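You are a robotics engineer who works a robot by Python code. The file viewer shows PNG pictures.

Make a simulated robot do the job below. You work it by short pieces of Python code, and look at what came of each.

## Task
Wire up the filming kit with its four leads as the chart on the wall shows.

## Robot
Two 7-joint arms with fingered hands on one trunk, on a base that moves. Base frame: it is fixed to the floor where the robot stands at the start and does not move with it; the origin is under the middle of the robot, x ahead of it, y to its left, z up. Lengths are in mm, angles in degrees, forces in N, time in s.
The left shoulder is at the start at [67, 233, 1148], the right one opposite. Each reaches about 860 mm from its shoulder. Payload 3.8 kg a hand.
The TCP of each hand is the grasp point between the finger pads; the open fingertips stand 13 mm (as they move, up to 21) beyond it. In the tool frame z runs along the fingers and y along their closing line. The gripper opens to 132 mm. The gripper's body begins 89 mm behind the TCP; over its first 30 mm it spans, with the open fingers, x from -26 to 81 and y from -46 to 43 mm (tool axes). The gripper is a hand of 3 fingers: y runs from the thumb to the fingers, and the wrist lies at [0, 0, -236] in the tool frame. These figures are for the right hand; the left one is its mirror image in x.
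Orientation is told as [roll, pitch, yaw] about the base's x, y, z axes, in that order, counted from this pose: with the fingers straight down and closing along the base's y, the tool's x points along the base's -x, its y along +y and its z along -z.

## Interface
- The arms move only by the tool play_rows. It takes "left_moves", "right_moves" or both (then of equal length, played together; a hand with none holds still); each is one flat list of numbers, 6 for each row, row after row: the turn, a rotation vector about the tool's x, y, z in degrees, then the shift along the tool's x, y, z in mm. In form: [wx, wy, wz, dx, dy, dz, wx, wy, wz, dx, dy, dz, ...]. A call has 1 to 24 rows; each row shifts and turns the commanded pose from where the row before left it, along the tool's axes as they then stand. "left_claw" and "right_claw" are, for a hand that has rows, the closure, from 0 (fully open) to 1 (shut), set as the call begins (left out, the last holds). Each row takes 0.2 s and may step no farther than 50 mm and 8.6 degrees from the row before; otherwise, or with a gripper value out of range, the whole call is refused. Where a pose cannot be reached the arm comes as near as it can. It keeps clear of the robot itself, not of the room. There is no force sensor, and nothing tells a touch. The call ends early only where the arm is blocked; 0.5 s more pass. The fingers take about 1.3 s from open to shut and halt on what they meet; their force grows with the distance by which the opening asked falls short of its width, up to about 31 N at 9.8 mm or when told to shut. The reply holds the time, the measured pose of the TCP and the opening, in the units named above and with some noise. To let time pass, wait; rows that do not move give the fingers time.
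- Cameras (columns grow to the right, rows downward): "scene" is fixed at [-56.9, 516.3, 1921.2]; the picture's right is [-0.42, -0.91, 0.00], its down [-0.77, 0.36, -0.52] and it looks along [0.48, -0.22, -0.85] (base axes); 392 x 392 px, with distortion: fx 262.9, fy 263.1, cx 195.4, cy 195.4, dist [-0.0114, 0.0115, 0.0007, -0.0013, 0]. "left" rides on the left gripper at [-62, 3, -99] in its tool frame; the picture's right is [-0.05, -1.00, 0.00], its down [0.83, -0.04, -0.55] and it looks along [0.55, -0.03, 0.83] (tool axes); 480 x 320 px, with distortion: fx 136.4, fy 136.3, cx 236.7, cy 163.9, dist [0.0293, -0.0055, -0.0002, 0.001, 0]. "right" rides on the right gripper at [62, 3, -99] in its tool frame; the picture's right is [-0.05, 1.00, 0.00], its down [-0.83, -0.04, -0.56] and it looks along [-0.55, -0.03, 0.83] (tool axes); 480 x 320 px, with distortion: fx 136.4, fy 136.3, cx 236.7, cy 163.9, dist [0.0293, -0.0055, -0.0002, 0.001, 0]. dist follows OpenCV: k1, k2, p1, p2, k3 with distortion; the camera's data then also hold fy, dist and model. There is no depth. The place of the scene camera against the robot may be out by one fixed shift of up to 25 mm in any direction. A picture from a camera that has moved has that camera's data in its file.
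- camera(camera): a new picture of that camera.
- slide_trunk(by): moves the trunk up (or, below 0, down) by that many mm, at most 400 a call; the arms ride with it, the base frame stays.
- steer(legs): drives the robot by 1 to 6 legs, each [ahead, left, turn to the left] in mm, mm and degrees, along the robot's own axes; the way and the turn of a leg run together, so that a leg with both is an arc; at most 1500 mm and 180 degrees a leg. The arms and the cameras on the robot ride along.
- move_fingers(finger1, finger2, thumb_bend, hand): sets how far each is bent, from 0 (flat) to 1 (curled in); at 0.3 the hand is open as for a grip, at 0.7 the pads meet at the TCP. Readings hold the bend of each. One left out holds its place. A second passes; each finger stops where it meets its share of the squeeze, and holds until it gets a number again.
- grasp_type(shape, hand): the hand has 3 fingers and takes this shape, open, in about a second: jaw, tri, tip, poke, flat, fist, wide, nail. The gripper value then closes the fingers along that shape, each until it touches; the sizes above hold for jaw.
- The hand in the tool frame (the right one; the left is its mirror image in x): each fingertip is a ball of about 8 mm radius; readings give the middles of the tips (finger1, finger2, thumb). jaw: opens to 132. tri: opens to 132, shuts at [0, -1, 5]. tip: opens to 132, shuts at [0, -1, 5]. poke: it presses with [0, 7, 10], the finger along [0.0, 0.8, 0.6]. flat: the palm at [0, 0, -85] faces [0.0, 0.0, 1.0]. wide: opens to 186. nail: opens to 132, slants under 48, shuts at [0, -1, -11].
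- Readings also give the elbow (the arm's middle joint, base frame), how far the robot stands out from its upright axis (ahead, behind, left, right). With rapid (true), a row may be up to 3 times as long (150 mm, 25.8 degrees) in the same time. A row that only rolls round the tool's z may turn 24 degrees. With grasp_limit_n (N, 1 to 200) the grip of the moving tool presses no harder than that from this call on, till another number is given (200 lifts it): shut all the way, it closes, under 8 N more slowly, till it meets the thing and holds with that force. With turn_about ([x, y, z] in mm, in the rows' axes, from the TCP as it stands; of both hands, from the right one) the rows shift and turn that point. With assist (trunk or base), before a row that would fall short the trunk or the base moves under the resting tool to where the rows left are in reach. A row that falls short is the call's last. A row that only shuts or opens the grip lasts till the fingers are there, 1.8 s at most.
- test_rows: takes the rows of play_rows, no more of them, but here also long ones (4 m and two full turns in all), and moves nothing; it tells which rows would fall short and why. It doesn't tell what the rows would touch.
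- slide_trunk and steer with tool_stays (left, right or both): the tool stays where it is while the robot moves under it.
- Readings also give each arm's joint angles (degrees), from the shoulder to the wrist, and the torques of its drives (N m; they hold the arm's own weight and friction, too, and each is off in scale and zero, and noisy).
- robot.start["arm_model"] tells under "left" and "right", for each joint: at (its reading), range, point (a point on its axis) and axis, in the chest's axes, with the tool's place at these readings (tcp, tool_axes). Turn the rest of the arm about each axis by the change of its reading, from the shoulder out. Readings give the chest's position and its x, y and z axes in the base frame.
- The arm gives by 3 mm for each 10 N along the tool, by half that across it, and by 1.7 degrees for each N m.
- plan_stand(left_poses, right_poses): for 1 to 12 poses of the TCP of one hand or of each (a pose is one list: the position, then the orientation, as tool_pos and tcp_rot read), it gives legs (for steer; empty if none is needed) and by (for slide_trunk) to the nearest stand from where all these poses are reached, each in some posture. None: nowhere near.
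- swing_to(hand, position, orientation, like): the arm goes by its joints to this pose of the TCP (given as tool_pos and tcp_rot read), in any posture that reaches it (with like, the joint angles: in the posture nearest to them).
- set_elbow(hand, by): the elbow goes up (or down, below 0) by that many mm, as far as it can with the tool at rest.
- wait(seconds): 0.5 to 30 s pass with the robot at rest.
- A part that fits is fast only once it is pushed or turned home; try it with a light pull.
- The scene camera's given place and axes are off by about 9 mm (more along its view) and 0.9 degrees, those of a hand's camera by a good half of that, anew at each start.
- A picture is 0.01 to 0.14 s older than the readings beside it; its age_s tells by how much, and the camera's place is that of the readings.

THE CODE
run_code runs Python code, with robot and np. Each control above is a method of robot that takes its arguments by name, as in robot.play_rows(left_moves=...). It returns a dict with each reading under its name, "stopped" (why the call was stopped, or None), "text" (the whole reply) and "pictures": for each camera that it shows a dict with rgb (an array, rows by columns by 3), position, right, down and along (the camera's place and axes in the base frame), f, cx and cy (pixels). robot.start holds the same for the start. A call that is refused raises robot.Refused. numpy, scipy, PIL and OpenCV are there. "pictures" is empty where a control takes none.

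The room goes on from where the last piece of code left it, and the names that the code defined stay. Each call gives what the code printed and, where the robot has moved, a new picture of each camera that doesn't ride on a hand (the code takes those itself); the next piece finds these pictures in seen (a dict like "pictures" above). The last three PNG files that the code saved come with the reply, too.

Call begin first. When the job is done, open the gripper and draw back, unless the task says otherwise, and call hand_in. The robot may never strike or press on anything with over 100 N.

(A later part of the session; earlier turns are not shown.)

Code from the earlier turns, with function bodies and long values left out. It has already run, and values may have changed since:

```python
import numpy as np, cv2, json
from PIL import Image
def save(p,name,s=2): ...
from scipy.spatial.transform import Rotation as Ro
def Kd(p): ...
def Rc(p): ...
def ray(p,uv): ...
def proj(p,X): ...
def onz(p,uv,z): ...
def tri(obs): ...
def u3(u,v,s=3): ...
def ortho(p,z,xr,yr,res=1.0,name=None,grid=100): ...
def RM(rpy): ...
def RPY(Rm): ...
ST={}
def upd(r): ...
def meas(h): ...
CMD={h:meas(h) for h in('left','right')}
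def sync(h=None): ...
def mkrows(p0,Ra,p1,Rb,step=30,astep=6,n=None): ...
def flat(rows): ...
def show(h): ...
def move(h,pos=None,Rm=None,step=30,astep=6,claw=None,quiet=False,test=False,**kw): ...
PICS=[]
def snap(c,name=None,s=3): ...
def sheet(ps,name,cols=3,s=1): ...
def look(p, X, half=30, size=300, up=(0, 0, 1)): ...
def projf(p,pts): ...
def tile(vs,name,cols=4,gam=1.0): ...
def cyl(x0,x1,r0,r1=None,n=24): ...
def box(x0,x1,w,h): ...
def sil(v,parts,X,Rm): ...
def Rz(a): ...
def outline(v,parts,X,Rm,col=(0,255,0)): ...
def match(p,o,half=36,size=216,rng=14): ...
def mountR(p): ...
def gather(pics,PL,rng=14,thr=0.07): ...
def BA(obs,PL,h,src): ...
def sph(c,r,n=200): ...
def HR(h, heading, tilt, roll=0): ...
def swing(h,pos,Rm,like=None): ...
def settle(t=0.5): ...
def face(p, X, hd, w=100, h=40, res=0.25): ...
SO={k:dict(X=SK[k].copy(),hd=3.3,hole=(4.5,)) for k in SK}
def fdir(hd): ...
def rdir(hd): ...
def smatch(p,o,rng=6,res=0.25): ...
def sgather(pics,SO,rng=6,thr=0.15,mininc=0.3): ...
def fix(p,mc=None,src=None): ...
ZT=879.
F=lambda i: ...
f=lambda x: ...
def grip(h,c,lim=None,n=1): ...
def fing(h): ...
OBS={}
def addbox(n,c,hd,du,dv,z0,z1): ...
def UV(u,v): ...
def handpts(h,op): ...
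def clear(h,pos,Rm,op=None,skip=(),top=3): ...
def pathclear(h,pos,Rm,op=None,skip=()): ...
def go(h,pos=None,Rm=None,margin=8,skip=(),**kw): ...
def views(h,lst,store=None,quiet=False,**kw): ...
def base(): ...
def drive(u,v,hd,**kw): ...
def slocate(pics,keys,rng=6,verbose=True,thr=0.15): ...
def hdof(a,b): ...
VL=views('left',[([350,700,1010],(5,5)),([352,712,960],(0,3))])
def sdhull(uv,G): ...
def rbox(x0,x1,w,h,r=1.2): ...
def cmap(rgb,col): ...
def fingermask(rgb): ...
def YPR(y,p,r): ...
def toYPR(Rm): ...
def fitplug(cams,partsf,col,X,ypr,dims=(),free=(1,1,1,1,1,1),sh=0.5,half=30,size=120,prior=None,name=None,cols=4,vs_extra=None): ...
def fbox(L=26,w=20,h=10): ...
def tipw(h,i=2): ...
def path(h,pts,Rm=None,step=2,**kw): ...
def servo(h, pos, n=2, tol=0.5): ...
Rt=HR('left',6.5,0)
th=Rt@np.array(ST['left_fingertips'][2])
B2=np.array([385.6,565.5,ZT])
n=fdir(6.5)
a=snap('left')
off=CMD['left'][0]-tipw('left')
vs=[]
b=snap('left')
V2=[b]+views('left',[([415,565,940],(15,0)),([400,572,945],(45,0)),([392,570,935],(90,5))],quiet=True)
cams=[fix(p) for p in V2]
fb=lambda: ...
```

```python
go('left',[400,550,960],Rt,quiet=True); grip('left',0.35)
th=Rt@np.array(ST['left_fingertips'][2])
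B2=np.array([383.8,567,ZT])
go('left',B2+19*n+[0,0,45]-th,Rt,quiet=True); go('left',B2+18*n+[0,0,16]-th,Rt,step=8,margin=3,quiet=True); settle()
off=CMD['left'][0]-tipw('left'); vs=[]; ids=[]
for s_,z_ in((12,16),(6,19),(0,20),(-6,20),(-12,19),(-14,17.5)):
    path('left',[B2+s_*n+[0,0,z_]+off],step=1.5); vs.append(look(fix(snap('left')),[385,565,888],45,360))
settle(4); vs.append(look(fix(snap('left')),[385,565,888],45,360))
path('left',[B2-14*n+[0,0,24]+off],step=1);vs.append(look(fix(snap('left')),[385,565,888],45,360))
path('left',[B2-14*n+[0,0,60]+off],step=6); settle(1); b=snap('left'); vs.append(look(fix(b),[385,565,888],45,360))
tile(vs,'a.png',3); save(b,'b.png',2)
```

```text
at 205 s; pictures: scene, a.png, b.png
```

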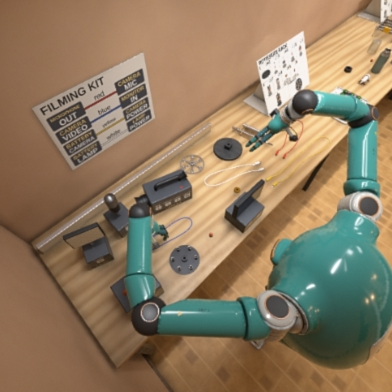

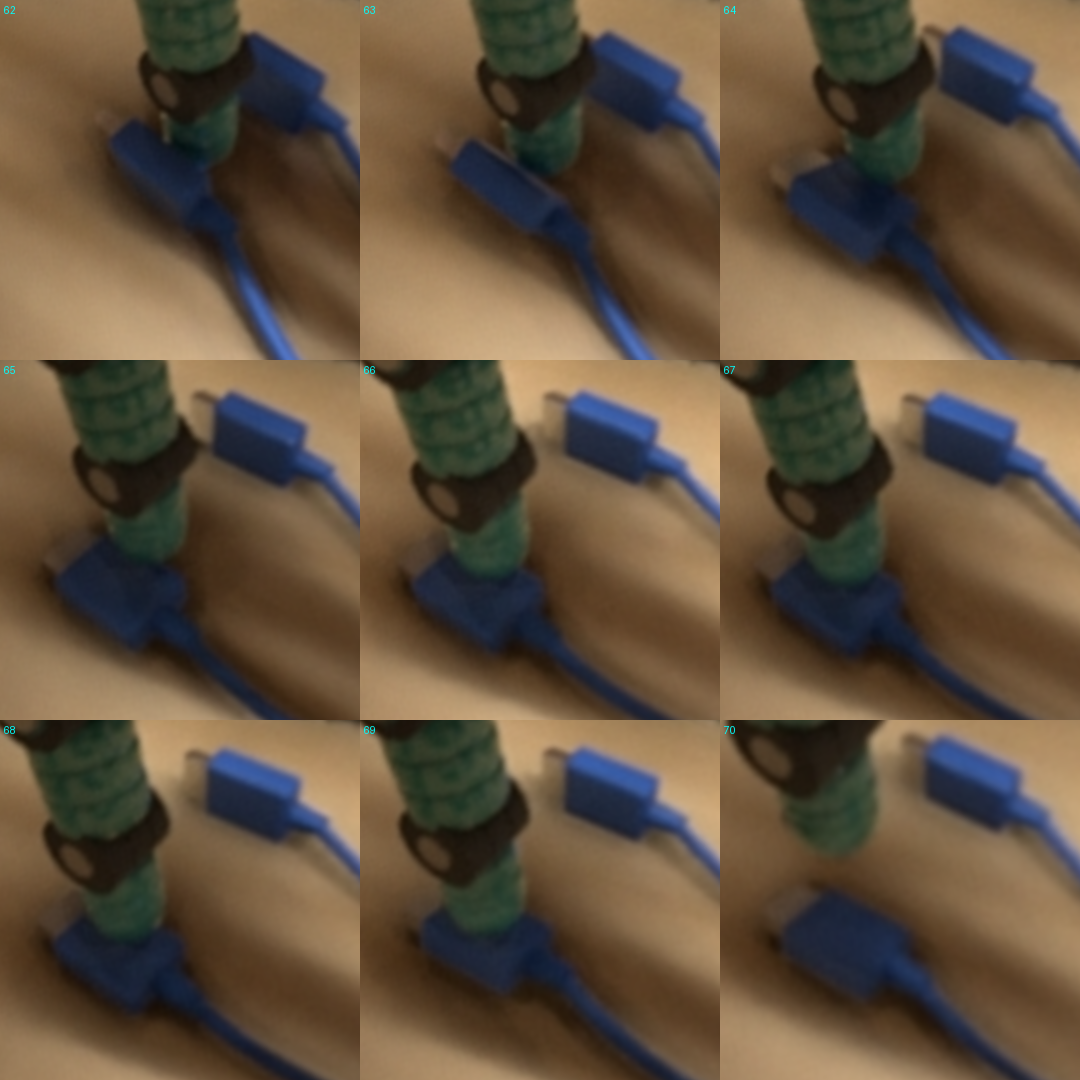

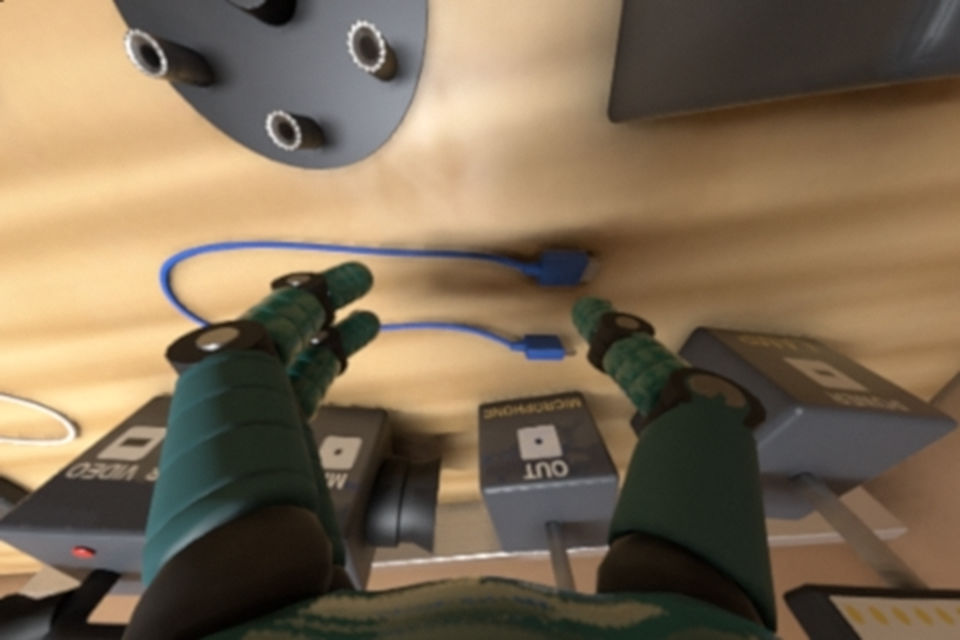

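```python
go('left',[400,540,1000],Rt,quiet=True); grip('left',0.85)
go('left',[400,400,1080],HR('left',90,0),quiet=False)
go('right',[380,100,1180],HR('right',80,25))
print(clear('right',np.array([350,260,1040.]),HR('right',80,30)))
move('right',[350,260,1040],HR('right',80,30),test=True)
move('right',[350,260,960],HR('right',80,20),test=True)
```

```text
left pos [ 400.7  398.8 1078.9] rpy [  0.   -0.1 -90.2] err [ 0.7 -1.2 -1.1] [-0.1  0.  -0.2] open 19.2 j [119.9, 64.1, -75.5, 87.5, 108.1, -100.3, 31.9] elb [139.6, 532.8, 1251.6]
right pos [ 379.2  101.6 1181.2] rpy [  0.  -24.9  80. ] err [-0.8  1.6  1.2] [-0.1   0.02  0.  ] open 131.5 j [121.4, 70.7, -51.5, 114.7, 116.1, -89.2, -69.3] elb [396.3, -264.4, 1263.3]
[(0.1, 'screen'), (113.6, 'mon'), (115.0, 'cam')]
every row is in reach
right fingertips at the last pose, as now bent (base frame): [[275.0, 266.0, 1030.0], [279.0, 286.0, 1042.0], [424.0, 250.0, 1037.0]]
every row is in reach
right fingertips at the last pose, as now bent (base frame): [[275.0, 264.0, 951.0], [279.0, 287.0, 960.0], [424.0, 249.0, 956.0]]
at 214 s; pictures: scene
```

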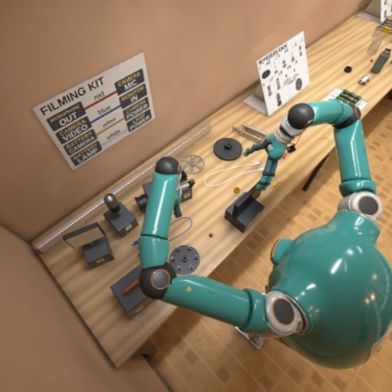

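```python
go('right',[400,250,1160],HR('right',88,30)); go('right',[400,280,1085],HR('right',88,30)); settle()
a=snap('right'); q=fix(a); tp,tR=meas('left')
def planeview(q,X,ex,ey,w,h,res):
    A,B=np.meshgrid(np.arange(-w,w+1e-6,res),np.arange(-h,h+1e-6,res))
    pts=np.array(X)+A.reshape(-1,1)*ex+B.reshape(-1,1)*ey
    uv=projf(q,pts).reshape(*A.shape,2).astype(np.float32)
    return cv2.remap(np.asarray(q['rgb']).astype(np.uint8),uv[...,0],uv[...,1],cv2.INTER_LANCZOS4)
im=planeview(q,tp+tR@np.array([-8,0,-50]),tR[:,1],tR[:,2],100,80,0.2)
for Q in handpts('left',ST['left_opening']):
    if Q[0] in(0,-12) : cv2.circle(im,(int((Q[1]+100)/0.2),int((Q[2]+130)/0.2)),int(Q[3]/0.2),(0,255,0),1)
Image.fromarray(im).save('a.png')
tile([look(q,[328,280,890],30,400),look(F(41),[328,280,890],30,400),look(F(25),[328,280,890],30,400)],'b.png',3); save(a,'c.png',2)
```

```text
right pos [ 400.3  251.7 1160.9] rpy [  0.3 -30.1  87.5] err [0.3 1.7 0.9] [ 0.11  0.26 -0.35] open 131.5 j [119.3, 47.8, -56.6, 96.4, 103.3, -81.4, -77.2] elb [420.0, -141.9, 1251.2]
right pos [ 399.3  282.4 1085.2] rpy [  0.3 -30.1  88. ] err [-0.7  2.4  0.2] [0.11 0.26 0.15] open 131.5 j [113.1, 43.3, -60.4, 98.6, 95.3, -75.1, -75.4] elb [431.3, -121.0, 1209.9]
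at 217 s; pictures: scene, a.png, b.png, c.png
```

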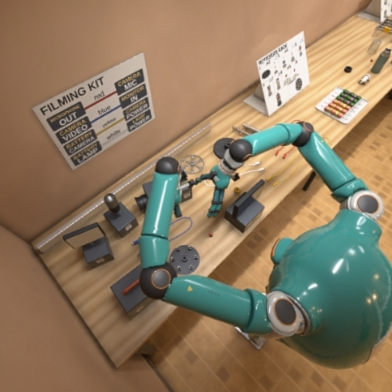

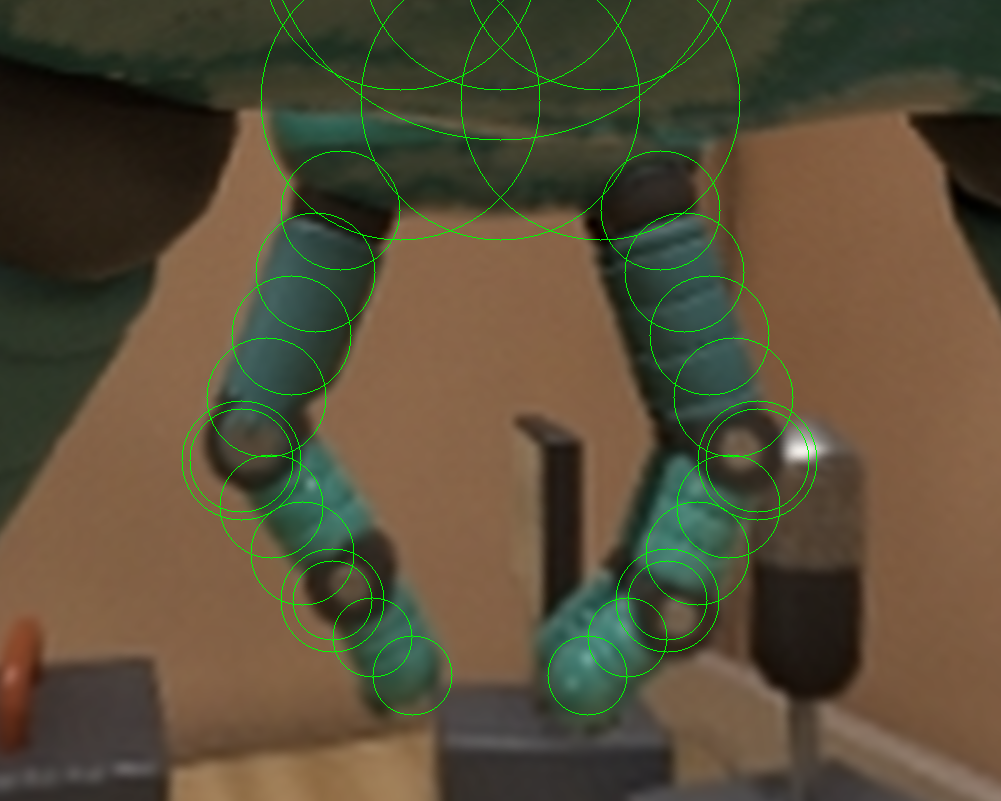

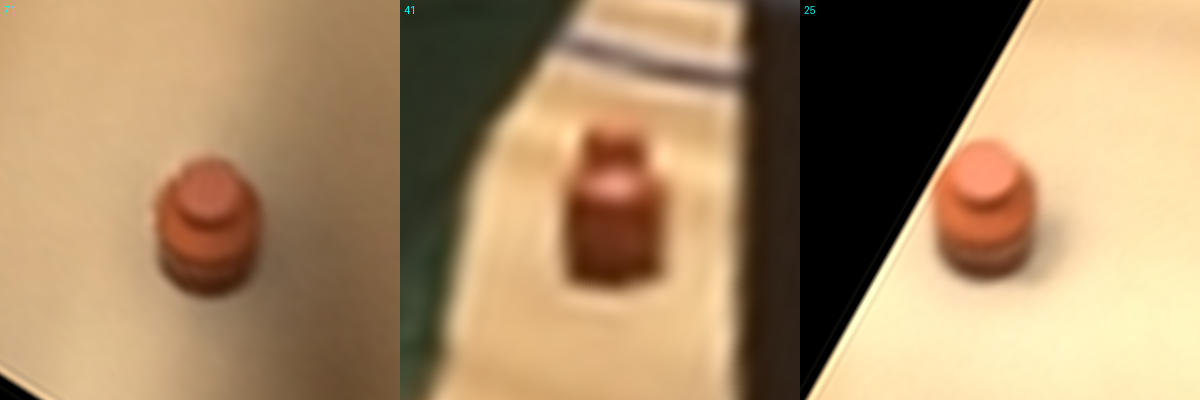

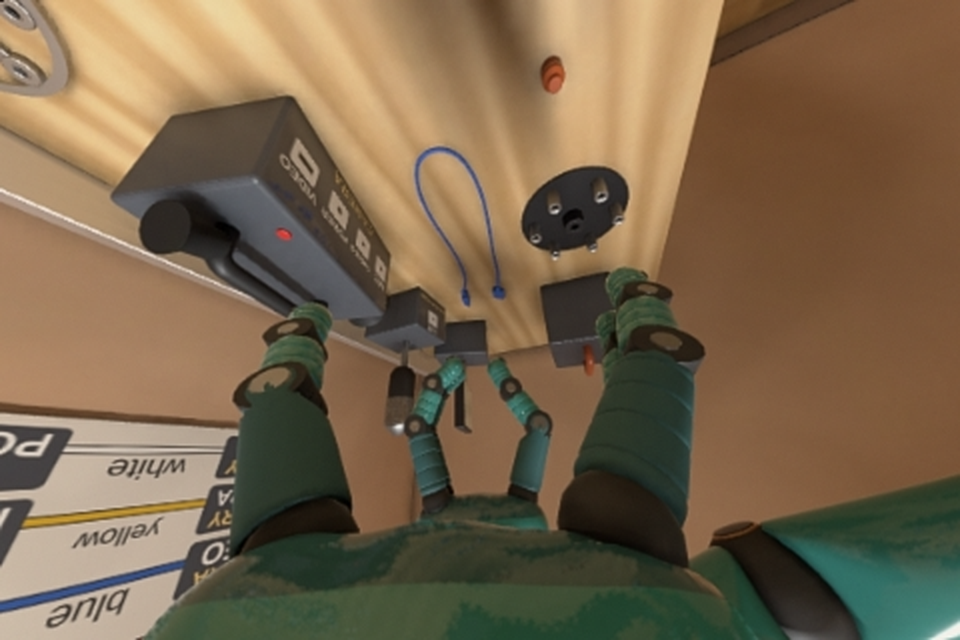

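```python
go('right',[400,250,1170],HR('right',80,30),quiet=True); go('right',[450,50,1190],HR('right',30,25),quiet=True)
go('left',[330,380,1160],HR('left',20,25),quiet=True); go('left',[330,380,1130],HR('left',20,70))
r=upd(robot.set_elbow(hand='left',by=-350)); print(r['stopped']); show('left'); print(ST['stands out'])
```

```text
left pos [ 331.4  379.5 1141.5] rpy [   0.3   52.5 -159.8] err [ 1.4 -0.5 11.5] [-6.15 16.38 -0.07] open 19.2 j [96.3, 76.7, -32.2, 143.9, 70.8, -104.2, -8.0] elb [67.0, 585.5, 1193.3]
None
left pos [ 331.7  379.4 1141.5] rpy [   0.3   52.4 -159.8] err [ 1.7 -0.6 11.5] [-6.18 16.48 -0.07] open 19.2 j [89.8, 67.8, -21.4, 143.3, 67.9, -114.4, -12.0] elb [102.8, 577.5, 1146.7]
[479.0, 280.0, 536.0, 503.0]
at 226 s; pictures: scene
```

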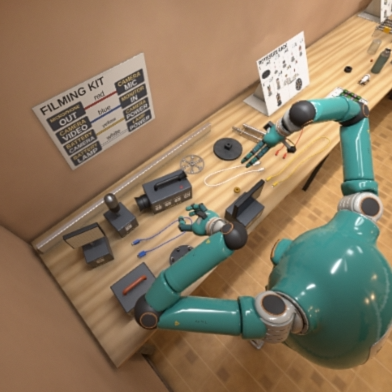

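```python
sync('left'); r=upd(robot.play_rows(left_moves=[0.]*6)); show('left'); print(r['text'][:300])
def move(h,pos=None,Rm=None,step=30,astep=6,claw=None,quiet=False,test=False,**kw):
    p0,Ra=CMD[h]
    p1=p0.copy() if pos is None else np.array(pos,float)
    Rb=Ra if Rm is None else (RM(Rm) if np.ndim(Rm)==1 else np.array(Rm))
    rows=mkrows(p0,Ra,p1,Rb,step,astep)
    if test:
        if len(rows)>24: rows=mkrows(p0,Ra,p1,Rb,n=24)
        t=robot.test_rows(**{h+'_moves':flat(rows)}); print(t['text']); return t
    for i in range(0,len(rows),24):
        a={h+'_moves':flat(rows[i:i+24])}; a.update(kw)
        if claw is not None: a[h+'_claw']=float(claw)
        r=upd(robot.play_rows(**a))
        if r['stopped']:
            print('STOPPED',r['stopped']); CMD[h]=(p1,Rb); show(h); sync(h); return False
    CMD[h]=(p1,Rb); p,Rm_=meas(h)
    if np.linalg.norm(p-p1)>6 or np.degrees(Ro.from_matrix(Rm_@Rb.T).magnitude())>2.5:
        print('SHORT',[l for l in r['text'].split('\n') if ':' not in l or not l.startswith(('left_','right_'))][:4]); show(h); return False
    if not quiet: show(h)
    return True
def reach(h,pos,Rm):
    p0,Ra=CMD[h]; rows=mkrows(p0,Ra,np.array(pos,float),Rm)
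    if len(rows)>24: rows=mkrows(p0,Ra,np.array(pos,float),Rm,n=24)
    t=robot.test_rows(**{h+'_moves':flat(rows)})['text']
    return t.startswith('every row'),t
def go(h,pos=None,Rm=None,margin=8,skip=(),**kw):
    pos=CMD[h][0] if pos is None else np.array(pos,float); Rm=CMD[h][1] if Rm is None else Rm
    c=pathclear(h,pos,Rm,skip=skip)
    if c[0][0]<margin: raise RuntimeError('too near: %s'%c)
    if np.linalg.norm(pos-CMD[h][0])>15 or Ro.from_matrix(Rm@CMD[h][1].T).magnitude()>0.1:
        ok,t=reach(h,pos,Rm)
        if not ok: raise RuntimeError(t)
    if not move(h,pos,Rm,**kw): raise RuntimeError('stopped')
    return c
print(robot.plan_stand(right_poses=[[370,560,892]+[float(x) for x in RPY(HR('right',96,0))],[370,560,1050]+[float(x) for x in RPY(HR('right',96,0))]])['text'])
```

```text
left pos [ 331.7  379.5 1141.7] rpy [   0.2   52.5 -160. ] err [0.  0.1 0.2] [ 0.09 -0.07 -0.12] open 19.2 j [89.9, 67.8, -21.5, 143.4, 67.8, -114.4, -12.0] elb [102.8, 577.5, 1146.7]
t: 226.5
left_tool_pos: [331.7, 379.5, 1141.7]
left_tcp_rot: [0.2, 52.5, -160.0]
left_opening: 19.2
left_shape: tri
left_bend: [0.64, 0.64, 0.65]
left_fingertips: [[-11.2, 18.1, 5.9], [11.5, 18.3, 4.6], [0.0, -19.7, 3.8]]
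left_joint angles: [89.9, 67.8, -21.5, 143.4, 67.8, -114.4, -12.0]
left_joint 
legs: [[150.0, 300.0, 0.0]]
by: 0.0
at 227 s; pictures: scene
```

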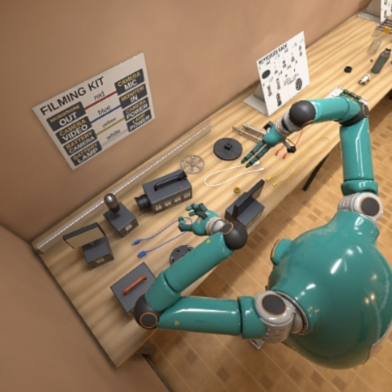

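```python
def armclear(h,top=3):
    C=np.array(ST['chest position']); A=np.array(ST['chest axes']).T
    sh=C+A@np.array([34,233 if h=='left' else -233,33.]); el=np.array(ST[h+'_elbow']); p,Rm=meas(h); wr=p-236*Rm[:,2]
    pts=[np.r_[sh+(el-sh)*t,62] for t in np.linspace(0,1,8)]+[np.r_[el+(wr-el)*t,62-12*t] for t in np.linspace(0,1,8)]
    Q=np.array(pts); out=[]
    for n_,b in OBS.items():
        d=np.abs((Q[:,:3]-b['c'])@b['R'])-b['h']; dist=np.linalg.norm(np.maximum(d,0),axis=1)+np.minimum(d.max(1),0)-Q[:,3]
        out.append((round(float(dist.min())),n_))
    return sorted(out)[:top]
def RB(x,y,z):
    b=base(); return np.r_[b[:2],0]+Rz(b[2])@np.array([x,y,z],float)
go('left',RB(480,150,1200),HR('left',10,25))
go('right',RB(460,-200,1180),HR('right',30,20))
r=upd(robot.slide_trunk(by=55)); sync(); print(r['stopped'],ST['trunk travel left (down, up)'],ST['chest position'],ST['chest axes'])
show('left'); show('right'); print(armclear('left'),armclear('right'))
```

```text
left pos [ 373.   345.8 1199.3] rpy [   0.    25.  -170.1] err [-0.65  0.98 -0.7 ] [-0.   0.  -0.1] open 19.2 j [117.0, 64.0, -42.9, 106.5, 95.2, -111.0, -29.3] elb [135.1, 538.1, 1243.2]
right pos [ 472.1   10.2 1179.7] rpy [ -0.1 -20.   30. ] err [-2.36  1.11 -0.3 ] [-0.08 -0.05 -0.03] open 131.5 j [125.7, 78.2, -59.8, 110.0, 106.5, -101.4, -35.4] elb [375.1, -299.8, 1271.7]
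None [-480.0, 2.0] [-41.2, 36.9, 1182.0] [[0.9325, 0.3365, -0.1308], [-0.3394, 0.9406, 0.0], [0.123, 0.0444, 0.9914]]
left pos [ 375.1  346.3 1252.2] rpy [   0.3   24.9 -170.2] err [0. 0. 0.] [0. 0. 0.] open 19.2 j [99.5, 54.3, -37.3, 98.4, 86.2, -113.6, -36.3] elb [123.8, 508.8, 1282.5]
right pos [ 476.2   11.  1232.5] rpy [  0.2 -19.8  29.9] err [0. 0. 0.] [0. 0. 0.] open 131.5 j [97.0, 63.7, -39.6, 101.3, 94.2, -111.6, -39.5] elb [373.6, -273.6, 1284.3]
[(207, 'wallL'), (225, 'bathandle'), (242, 'bat')] [(268, 'screen'), (338, 'bench'), (341, 'mon')]
at 230 s; pictures: scene
```

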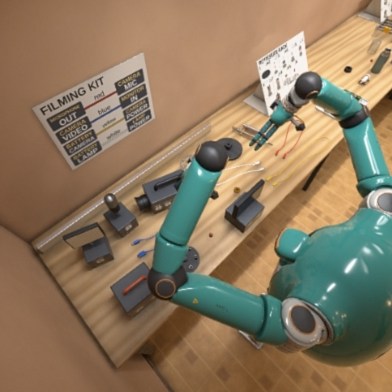

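```python
r=upd(robot.slide_trunk(by=-25)); sync(); print(ST['chest position'],ST['chest axes'])
go('left',RB(400,170,1230),HR('left',0,15))
go('right',RB(430,-200,1210),HR('right',45,15))
drive(70,85,48)
show('left'); show('right'); print(armclear('left'),armclear('right'),clear('left',*meas('left')),clear('right',*meas('right')))
print(reach('right',[370,560,1100],HR('right',96,0))[1]); print(reach('right',[370,560,893],HR('right',96,0))[1])
```

```text
[-23.6, 43.5, 1160.5] [[0.9137, 0.3298, -0.2374], [-0.3395, 0.9406, 0.0], [0.2233, 0.0807, 0.9714]]
left pos [ 293.   337.6 1231.1] rpy [  0.   14.8 179.9] err [1.57 1.44 1.1 ] [ 0.   0.2 -0.1] open 19.2 j [115.6, 70.0, -47.4, 108.8, 112.3, -110.0, -36.5] elb [79.3, 541.2, 1301.6]
right pos [ 447.4   -0.4 1210.7] rpy [  0.  -15.3  44.7] err [1.13 0.77 0.7 ] [ 0.21 -0.21 -0.3 ] open 131.5 j [107.8, 72.3, -43.3, 106.5, 107.9, -109.5, -49.2] elb [380.2, -290.6, 1270.4]
drive None [ 37.8 107.1  47.6] uv [72.15 87.71] out [478.0, 280.0, 508.0, 527.0]
left pos [ 181.4  515.7 1230.9] rpy [   0.1   14.7 -152. ] err [0. 0. 0.] [0. 0. 0.] open 19.2 j [117.1, 70.6, -49.0, 108.6, 113.0, -109.3, -36.8] elb [-102.2, 601.4, 1305.5]
right pos [ 474.8  289.7 1210. ] rpy [  0.2 -15.2  72.8] err [0. 0. 0.] [0. 0. 0.] open 131.5 j [107.7, 72.2, -43.3, 106.4, 107.8, -109.6, -49.1] elb [551.4, 2.0, 1271.9]
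[(43, 'wallL'), (337, 'bat'), (353, 'bathandle')] [(75, 'screen'), (190, 'mon'), (249, 'bench')] [(206.1, 'bathandle'), (220.6, 'wallL'), (231.5, 'bat')] [(162.7, 'screen'), (171.6, 'camhandle'), (215.0, 'cam')]
every row is in reach
right fingertips at the last pose, as now bent (base frame): [[299.0, 542.0, 1094.0], [297.0, 566.0, 1094.0], [446.0, 569.0, 1096.0]]
every row is in reach
right fingertips at the last pose, as now bent (base frame): [[299.0, 541.0, 888.0], [297.0, 565.0, 888.0], [446.0, 569.0, 889.0]]
at 236 s; pictures: scene
```

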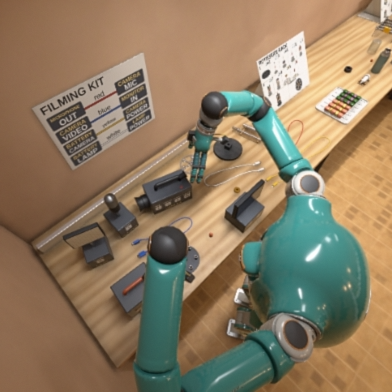

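```python
grip('right',0.78)
go('right',[385,540,1080],HR('right',96,0)); print(armclear('right'))
V3=views('right',[([385,555,980],(96,0)),([395,555,945],(60,0)),([374,556,925],(96,0))],margin=5); print(armclear('right'))
cams=[fix(p) for p in V3]
print(fitplug(cams,fbox,'blue',[370,567,884],[96,0,0],dims=(26,18,10),name='a.png',cols=3))
print(fitplug(cams[:2],fb,'blue',[425,571,888],[96,0,90])[:2]); save(V3[-1],'b.png',2)
```

```text
right pos [ 386.9  539.2 1080.6] rpy [-0.2  0.  95.8] err [ 1.9 -0.8  0.6] [ 0.02 -0.2  -0.2 ] open 28.2 j [117.4, 21.2, -69.1, 48.5, 96.7, -102.1, -84.2] elb [416.7, 251.1, 1251.4]
[(71, 'screen'), (180, 'michead'), (188, 'mon')]
right pos [385.5 555.3 979.9] rpy [-0.2  0.  95.7] err [ 0.5  0.3 -0.1] [ 0.02 -0.2  -0.3 ] open 28.2 j [109.5, 18.0, -73.1, 48.9, 93.0, -93.2, -84.1] elb [416.1, 258.3, 1199.3]
right pos [396.1 557.1 946.7] rpy [-0.1  0.  59.8] err [1.1 2.1 1.7] [-0.05 -0.09 -0.2 ] open 28.2 j [107.0, 17.3, -75.0, 47.4, 92.4, -90.2, -49.9] elb [417.7, 257.2, 1182.7]
right pos [375.  558.1 926.5] rpy [-0.1  0.  96. ] err [1.  2.1 1.5] [ 0.01 -0.1  -0.  ] open 28.2 j [105.7, 16.2, -75.9, 50.1, 91.5, -88.3, -82.5] elb [411.7, 265.9, 1170.2]
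[(33, 'screen'), (81, 'lamppanel'), (83, 'michead')]
(array([368.11, 559.02, 901.52]), array([96.8 , -0.09, 20.96]), array([22.11, 17.14,  8.83]), array([[ 1.49,  0.03],
       [-0.8 , -0.17],
       [-0.02,  0.67]]))
(array([428.86, 573.08, 882.78]), array([94.2 ,  0.26, 79.98]))
at 247 s; pictures: scene, a.png, b.png
```

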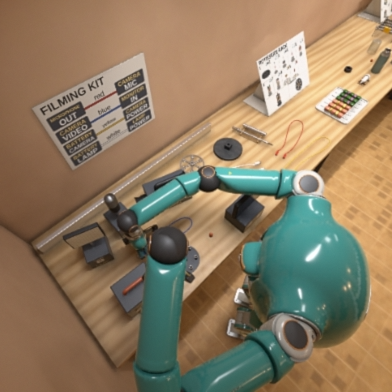

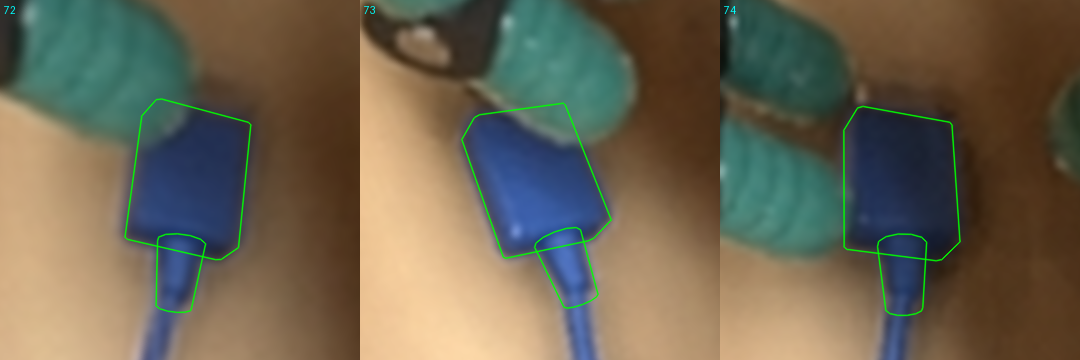

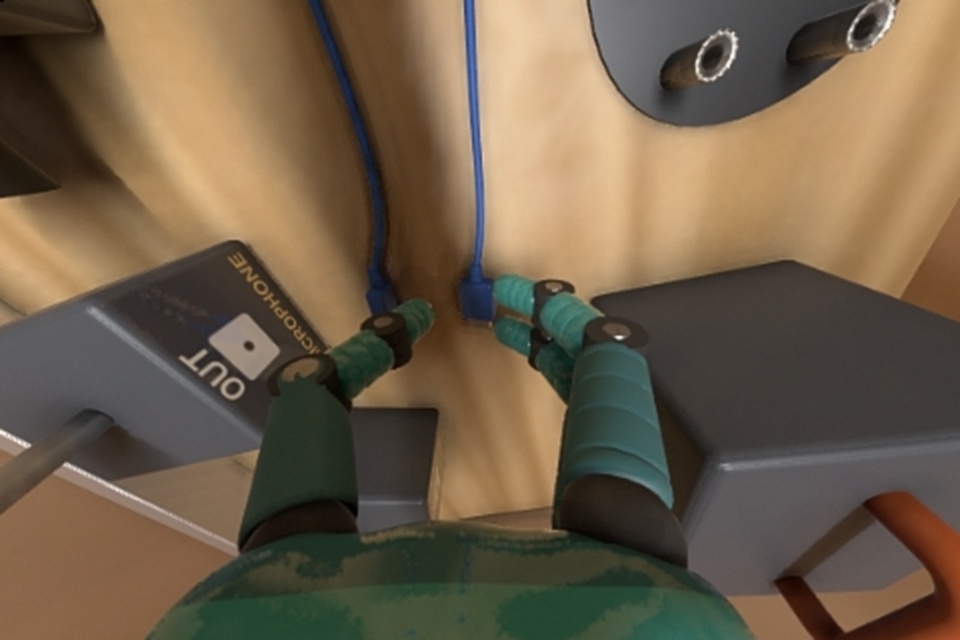

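```python
X,ypr,dm,sh=fitplug(cams,lambda L,w: fbox(L,w,9.5),'blue',[368,567,883.8],[96,0,0],dims=(26,18),free=(1,1,0,1,0,0),name='a.png',cols=3); print(X,ypr,dm,sh)
print(fitplug(cams+[F(70)],lambda L,w: fbox(L,w,9.5),'blue',[368,567,883.8],[96,0,0],dims=(26,18),free=(1,1,1,1,0,0)))
for q in cams:
    for k in('mOUT',):
        m=smatch(q,SO[k]); print(q['id'],k,m and (m[1:],))
```

```text
[368.25 566.16 883.8 ] [96.59  0.    0.  ] [25.05 19.87] [[-0.15  0.12]
 [ 0.53 -0.31]
 [-0.67 -1.38]]
(array([368.24, 560.96, 896.72]), array([96.85,  0.  ,  0.  ]), array([22.47, 17.67]), array([[ 1.04,  0.27],
       [-0.64, -0.18],
       [-0.15, -0.  ],
       [-4.11,  0.55]]))
72 mOUT ((0.028012871742248535, np.float64(0.0), (np.float64(0.727502103894949), np.float64(1.2831732295453548))),)
73 mOUT ((0.3758479952812195, np.float64(0.2622458001768347), (np.float64(-0.348491795361042), np.float64(1.398383989930153))),)
74 mOUT ((0.028406620025634766, np.float64(0.0), (np.float64(-0.05198310315608978), np.float64(0.9367131590843201))),)
at 247 s; pictures: a.png
```

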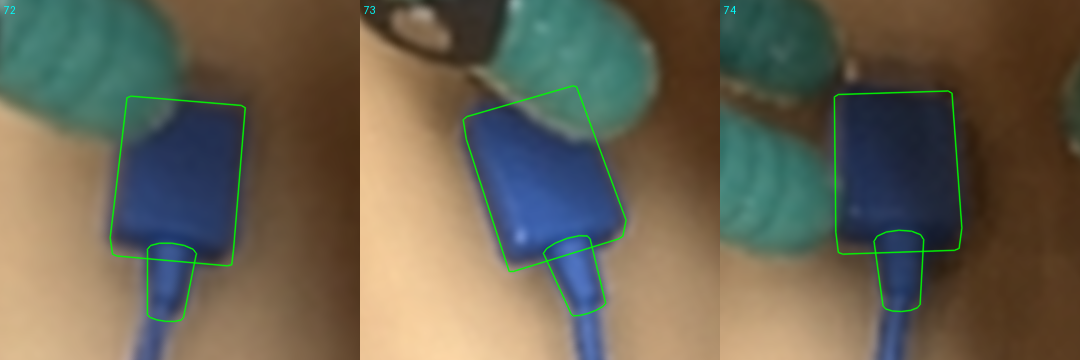

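```python
Rg=HR('right',96.6,0); G=np.array([368.2,566.2,0])-8*fdir(96.6)
go('right',G+[0,0,905],Rg,margin=2,step=8); servo('right',G+[0,0,905]); show('right'); print(armclear('right'))
def descend(h,n,dz=1.0):
    for i in range(n):
        move(h,CMD[h][0]-[0,0,dz],quiet=True); p=meas(h)[0]
        print(round(CMD[h][0][2],1),p,ST[h+'_fingertips'],ST[h+'_joint torques'])
move('right',CMD['right'][0]-[0,0,8],step=3,quiet=True)
descend('right',6)
a=snap('right'); tile([look(fix(a),G+[0,0,885],40,600)],'a.png')
```

```text
right pos [372.  558.6 905.4] rpy [-0.1  0.1 96.3] err [2.88 0.35 0.4 ] [-0.09 -0.11 -0.3 ] open 28.2 j [104.0, 14.9, -76.4, 49.6, 90.3, -86.7, -82.6] elb [410.9, 261.4, 1158.7]
right pos [369.4 558.6 905.9] rpy [-0.3  0.1 96.3] err [1.64 0.44 0.2 ] [-0.07 -0.31 -0.3 ] open 28.2 j [104.1, 14.9, -76.3, 49.8, 90.3, -86.7, -82.3] elb [407.8, 265.9, 1159.0]
[(24, 'screen'), (74, 'lamppanel'), (83, 'michead')]
896.7 [369.1 559.5 897.1] [[11.9, 22.5, 5.2], [-11.5, 22.2, 4.9], [-0.6, -23.7, 4.2]] [17.26, 3.94, 4.92, -0.42, -0.18, 0.13, -0.1]
895.7 [368.7 558.6 895.1] [[11.9, 22.5, 5.2], [-11.5, 22.2, 4.9], [-0.6, -23.7, 4.2]] [17.2, 4.52, 5.37, -0.4, -0.24, 0.16, -0.07]
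894.7 [368.8 558.6 895.1] [[11.9, 22.5, 5.2], [-11.5, 22.2, 4.9], [-0.6, -23.7, 4.2]] [16.97, 4.69, 5.2, -0.63, -0.2, 0.09, -0.09]
893.7 [369.7 558.6 894.9] [[11.9, 22.5, 5.2], [-11.5, 22.2, 4.9], [-0.6, -23.7, 4.2]] [17.38, 4.91, 4.72, -0.92, -0.13, 0.08, -0.12]
892.7 [369.7 558.6 894.9] [[11.9, 22.5, 5.2], [-11.5, 22.2, 4.9], [-0.6, -23.7, 4.2]] [16.04, 4.08, 4.7, -0.81, -0.35, 0.29, -0.07]
891.7 [369.6 558.6 894.6] [[11.9, 22.5, 5.2], [-11.5, 22.2, 4.9], [-0.6, -23.7, 4.2]] [14.8, 3.72, 4.38, -0.88, -0.34, 0.25, -0.13]
at 252 s; pictures: scene, a.png
```

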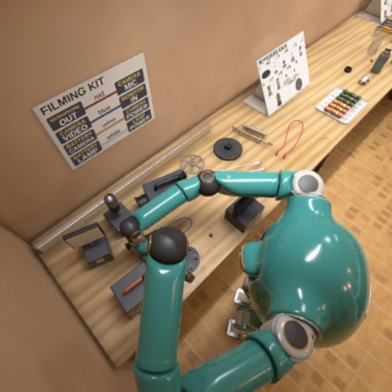

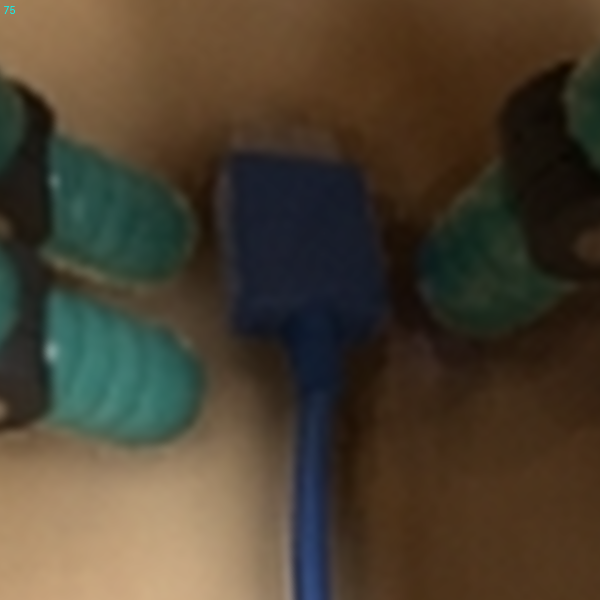

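```python
move('right',G+[0,0,930],step=10,quiet=True); go('right',G+[15,-30,1110],margin=2,quiet=True)
print(clear('right',*meas('right'),op=132))
upd(robot.grasp_type(shape='nail',hand='right')); grip('right',0.77); fing('right')
def handpts(h,op):
    s=1 if h=='right' else -1; P_=[]
    def cap(a,b,r,n=5):
        for t in np.linspace(0,1,n): P_.append(np.r_[np.array(a)*(1-t)+np.array(b)*t,r])
    o=op/2; nail=ST[h+'_shape']=='nail' and op<56
    for x,sg in((12,1),(-12,1),(0,-1)):
        if nail: j1=(x,sg*(48+0.62*o),-47); j2=(x,sg*(o+30),-14); tp=(x,sg*(o+8),-11)
        else: j1=(x,sg*min(42+0.75*o,72),-41); j2=(x,sg*min(o+24,74),-10); tp=(x,sg*(o+8),5)
        cap((x,sg*30,-90),j1,11); cap(j1,j2,9.5,4); cap(j2,tp,8,3)
    for y in(-20,0,20): cap((0,y,-110),(0,y,-140),28,2)
    cap((0,0,-150),(0,0,-236),48,4)
    for y in(-8,14): cap((s*68,y,-106),(s*68,y,-127),19,2)
    cap((s*30,0,-135),(s*60,0,-125),15,3)
    return np.array(P_)
print(clear('right',G+[0,0,883],Rg))
go('right',G+[0,0,1020],Rg,margin=2,quiet=True)
go('right',G+[0,0,925],Rg,margin=2,step=15); a=snap('right'); print(armclear('right'))
go('right',G+[0,0,898],Rg,margin=2,step=8); servo('right',G+[0,0,898]); show('right'); print(armclear('right'))
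b=snap('right'); tile([look(fix(p),G+[0,0,890],90,700) for p in (a,b)],'a.png')
```

```text
Traceback (most recent call last):
  File "code42", line 1, in <module>
    move('right',G+[0,0,930],step=10,quiet=True); go('right',G+[15,-30,1110],margin=2,quiet=True)
                                                  ~~^^^^^^^^^^^^^^^^^^^^^^^^^^^^^^^^^^^^^^^^^^^^^
  File "code36", line 29, in go
    if c[0][0]<margin: raise RuntimeError('too near: %s'%c)
                       ^^^^^^^^^^^^^^^^^^^^^^^^^^^^^^^^^^^^
RuntimeError: too near: [(1.7, 'bat'), (38.0, 'bench'), (40.4, 'disc')]
at 254 s; pictures: scene
```

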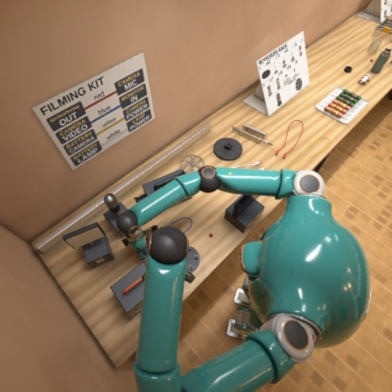

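```python
print(onz(F(74),u3(592,298,2),880),onz(F(74),u3(720,463,2),985),onz(F(74),u3(790,260,2),880))
go('right',G+[15,-30,1110],margin=0,quiet=True)
print(clear('right',*meas('right'),op=132))
upd(robot.grasp_type(shape='nail',hand='right')); grip('right',0.77); fing('right')
def handpts(h,op):
    s=1 if h=='right' else -1; P_=[]
    def cap(a,b,r,n=5):
        for t in np.linspace(0,1,n): P_.append(np.r_[np.array(a)*(1-t)+np.array(b)*t,r])
    o=op/2; nail=ST[h+'_shape']=='nail' and op<56
    for x,sg in((12,1),(-12,1),(0,-1)):
        if nail: j1=(x,sg*(48+0.62*o),-47); j2=(x,sg*(o+30),-14); tp=(x,sg*(o+8),-11)
        else: j1=(x,sg*min(42+0.75*o,72),-41); j2=(x,sg*min(o+24,74),-10); tp=(x,sg*(o+8),5)
        cap((x,sg*30,-90),j1,11); cap(j1,j2,9.5,4); cap(j2,tp,8,3)
    for y in(-20,0,20): cap((0,y,-110),(0,y,-140),28,2)
    cap((0,0,-150),(0,0,-236),48,4)
    for y in(-8,14): cap((s*68,y,-106),(s*68,y,-127),19,2)
    cap((s*30,0,-135),(s*60,0,-125),15,3)
    return np.array(P_)
a=snap('right'); q=fix(a); tp,tR=meas('right'); ims=[]
for xx in(22,11):
    im=planeview(q,tp+tR@np.array([xx,0,-40]),tR[:,1],tR[:,2],90,60,0.22)
    for Q in handpts('right',ST['right_opening']):
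        if Q[0]==(12 if xx==22 else 0): cv2.circle(im,(int((Q[1]+90)/0.22),int((Q[2]+100)/0.22)),int(Q[3]/0.22),(0,255,0),1)
    ims.append(im)
tile(ims,'a.png',2); save(a,'b.png',2)
print(clear('right',G+[0,0,883],Rg))
```

```text
[294.28 566.22 880.  ] [288.75 570.84 985.  ] [189.55 536.21 880.  ]
[(44.1, 'michead'), (100.3, 'bathandle'), (110.6, 'lamppanel')]
right nail open 30.9 bend [0.66, 0.66, 0.49] tips [[11.8, 23.2, -10.7], [-11.8, 23.5, -11.2], [0.1, -24.9, -12.7]]
[(1.7, 'bat'), (7.0, 'bench'), (29.6, 'disc')]
at 259 s; pictures: scene, a.png, b.png
```

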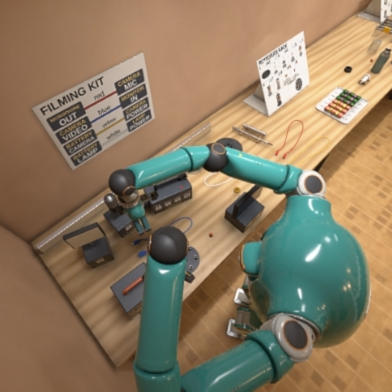

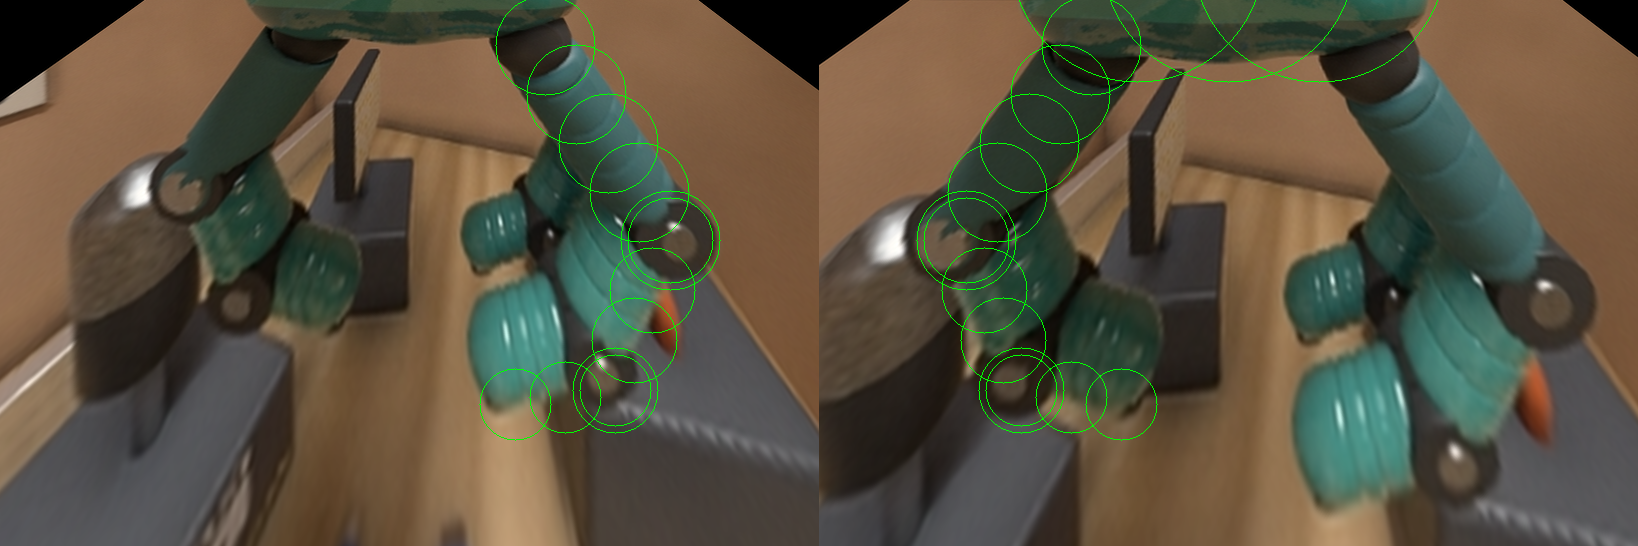

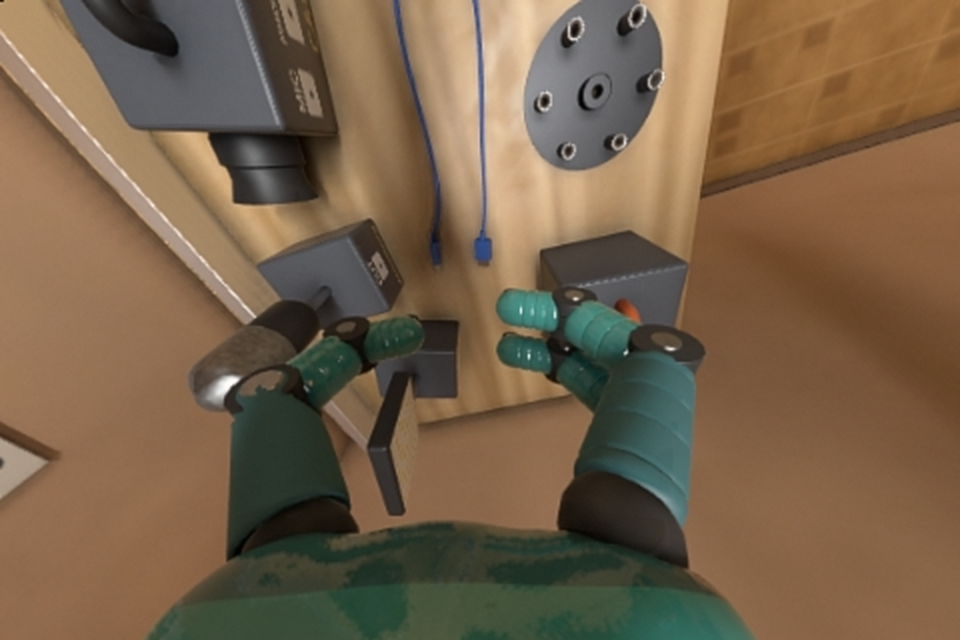

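```python
OBS['bat']['h'][:2]=[53.5,67.5]; OBS['bat']['c'][:2]=[225.5,615.5]
grip('right',0.80); fing('right')
go('right',G+[10,0,1020],Rg,margin=2,quiet=True)
go('right',G+[8,0,925],Rg,margin=2,step=15); a=snap('right'); print(armclear('right'))
go('right',G+[4,0,898],Rg,margin=2,step=8); servo('right',G+[1,0,897]); show('right'); print(armclear('right'))
b=snap('right'); tile([look(fix(p),G+[0,0,890],90,700) for p in (a,b)],'a.png')
print(fitplug([fix(b)],lambda: fbox(25,19.8,9.5),'blue',[368,567,883.8],[96,0,0],free=(1,1,0,1,0,0))[:2])
```

```text
right nail open 24.7 bend [0.69, 0.69, 0.52] tips [[12.1, 19.1, -11.9], [-11.7, 19.0, -11.7], [-0.4, -21.6, -13.7]]
right pos [377.  558.1 925.4] rpy [-0.3  0.  96.4] err [-0.12 -0.15  0.4 ] [ 0.03 -0.3  -0.2 ] open 25.0 j [105.6, 16.0, -76.0, 49.5, 91.5, -88.1, -83.5] elb [416.5, 261.0, 1169.5]
[(33, 'screen'), (80, 'lamppanel'), (82, 'michead')]
right pos [373.3 558.9 897.6] rpy [-0.2  0.1 96.2] err [ 0.18  0.65 -0.4 ] [-0.08 -0.21 -0.4 ] open 25.0 j [103.3, 14.7, -76.6, 48.9, 89.8, -86.1, -83.2] elb [409.9, 263.5, 1153.8]
right pos [369.5 558.5 895.8] rpy [-0.2  0.1 96.2] err [ 0.24 -0.46 -1.  ] [-0.08 -0.21 -0.4 ] open 25.0 j [103.2, 14.3, -76.6, 49.0, 89.7, -86.0, -82.8] elb [408.3, 263.8, 1152.7]
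[(20, 'screen'), (71, 'lamppanel'), (81, 'michead')]
(array([368.16, 570.4 , 883.8 ]), array([96.71,  0.  ,  0.  ]))
at 265 s; pictures: scene, a.png
```

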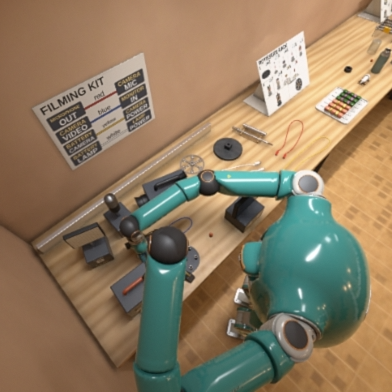

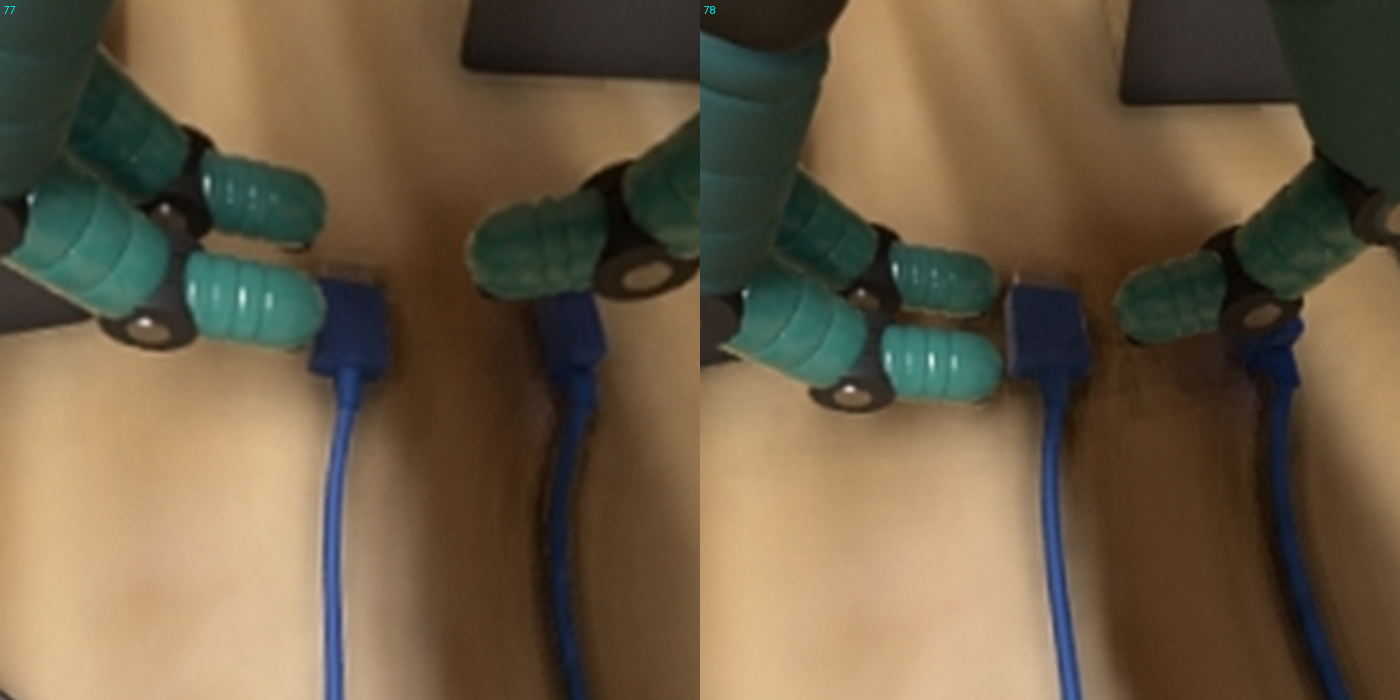

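```python
def rbox(x0,x1,w,h,r=1.8):
    pts=[]
    d=np.array([[1,0,0],[0,1,0],[0,0,1],[.707,.707,0],[.707,0,.707],[0,.707,.707],[.577,.577,.577]])*r
    for sx in(-1,1):
        for sy in(-1,1):
            for sz in(-1,1):
                s=np.array([sx,sy,sz]); c=np.array([(x0+x1)/2,0,0])+s*np.array([(x1-x0)/2-r,w/2-r,h/2-r]); pts.append(c+d*s)
    return np.vstack(pts)
def fbox(L=26,w=20,h=10): return [rbox(-L/2,L/2,w,h),cyl(-L/2-11,-L/2,2.7,3.5,12)]
for i in(70,72,73,74,75,77,78):
    print(i,F(i)['position'],fitplug([F(i)],lambda: fbox(26,20,10),'blue',[368,567,884],[96,0,0],free=(1,1,0,1,0,0))[:2])
tile([outline(look(F(i),[368.2,568,884],30,400),fbox(26,20,10),np.array([368.2,568,884]),Rz(96.6)) for i in(70,72,73,74,75,77,78)],'a.png',4,gam=0.6)
```

```text
70 [ 316.03  505.74 1042.95] (array([372.76, 572.19, 884.  ]), array([97.23,  0.  ,  0.  ]))
72 [ 385.63  483.92 1088.51] (array([368.29, 565.81, 884.  ]), array([95.41,  0.  ,  0.  ]))
73 [ 354.84  498.97 1055.37] (array([368.45, 564.25, 884.  ]), array([96.89,  0.  ,  0.  ]))
74 [ 374.46  486.69 1035.41] (array([367.48, 567.54, 884.  ]), array([96.67,  0.  ,  0.  ]))
75 [ 369.57  487.27 1003.5 ] (array([369.3 , 569.61, 884.  ]), array([95.9,  0. ,  0. ]))
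77 [ 377.31  486.33 1033.83] (array([367.51, 566.46, 884.  ]), array([97.21,  0.  ,  0.  ]))
78 [ 369.89  487.44 1004.78] (array([368.23, 568.16, 884.  ]), array([96.53,  0.  ,  0.  ]))
at 265 s; pictures: a.png
```

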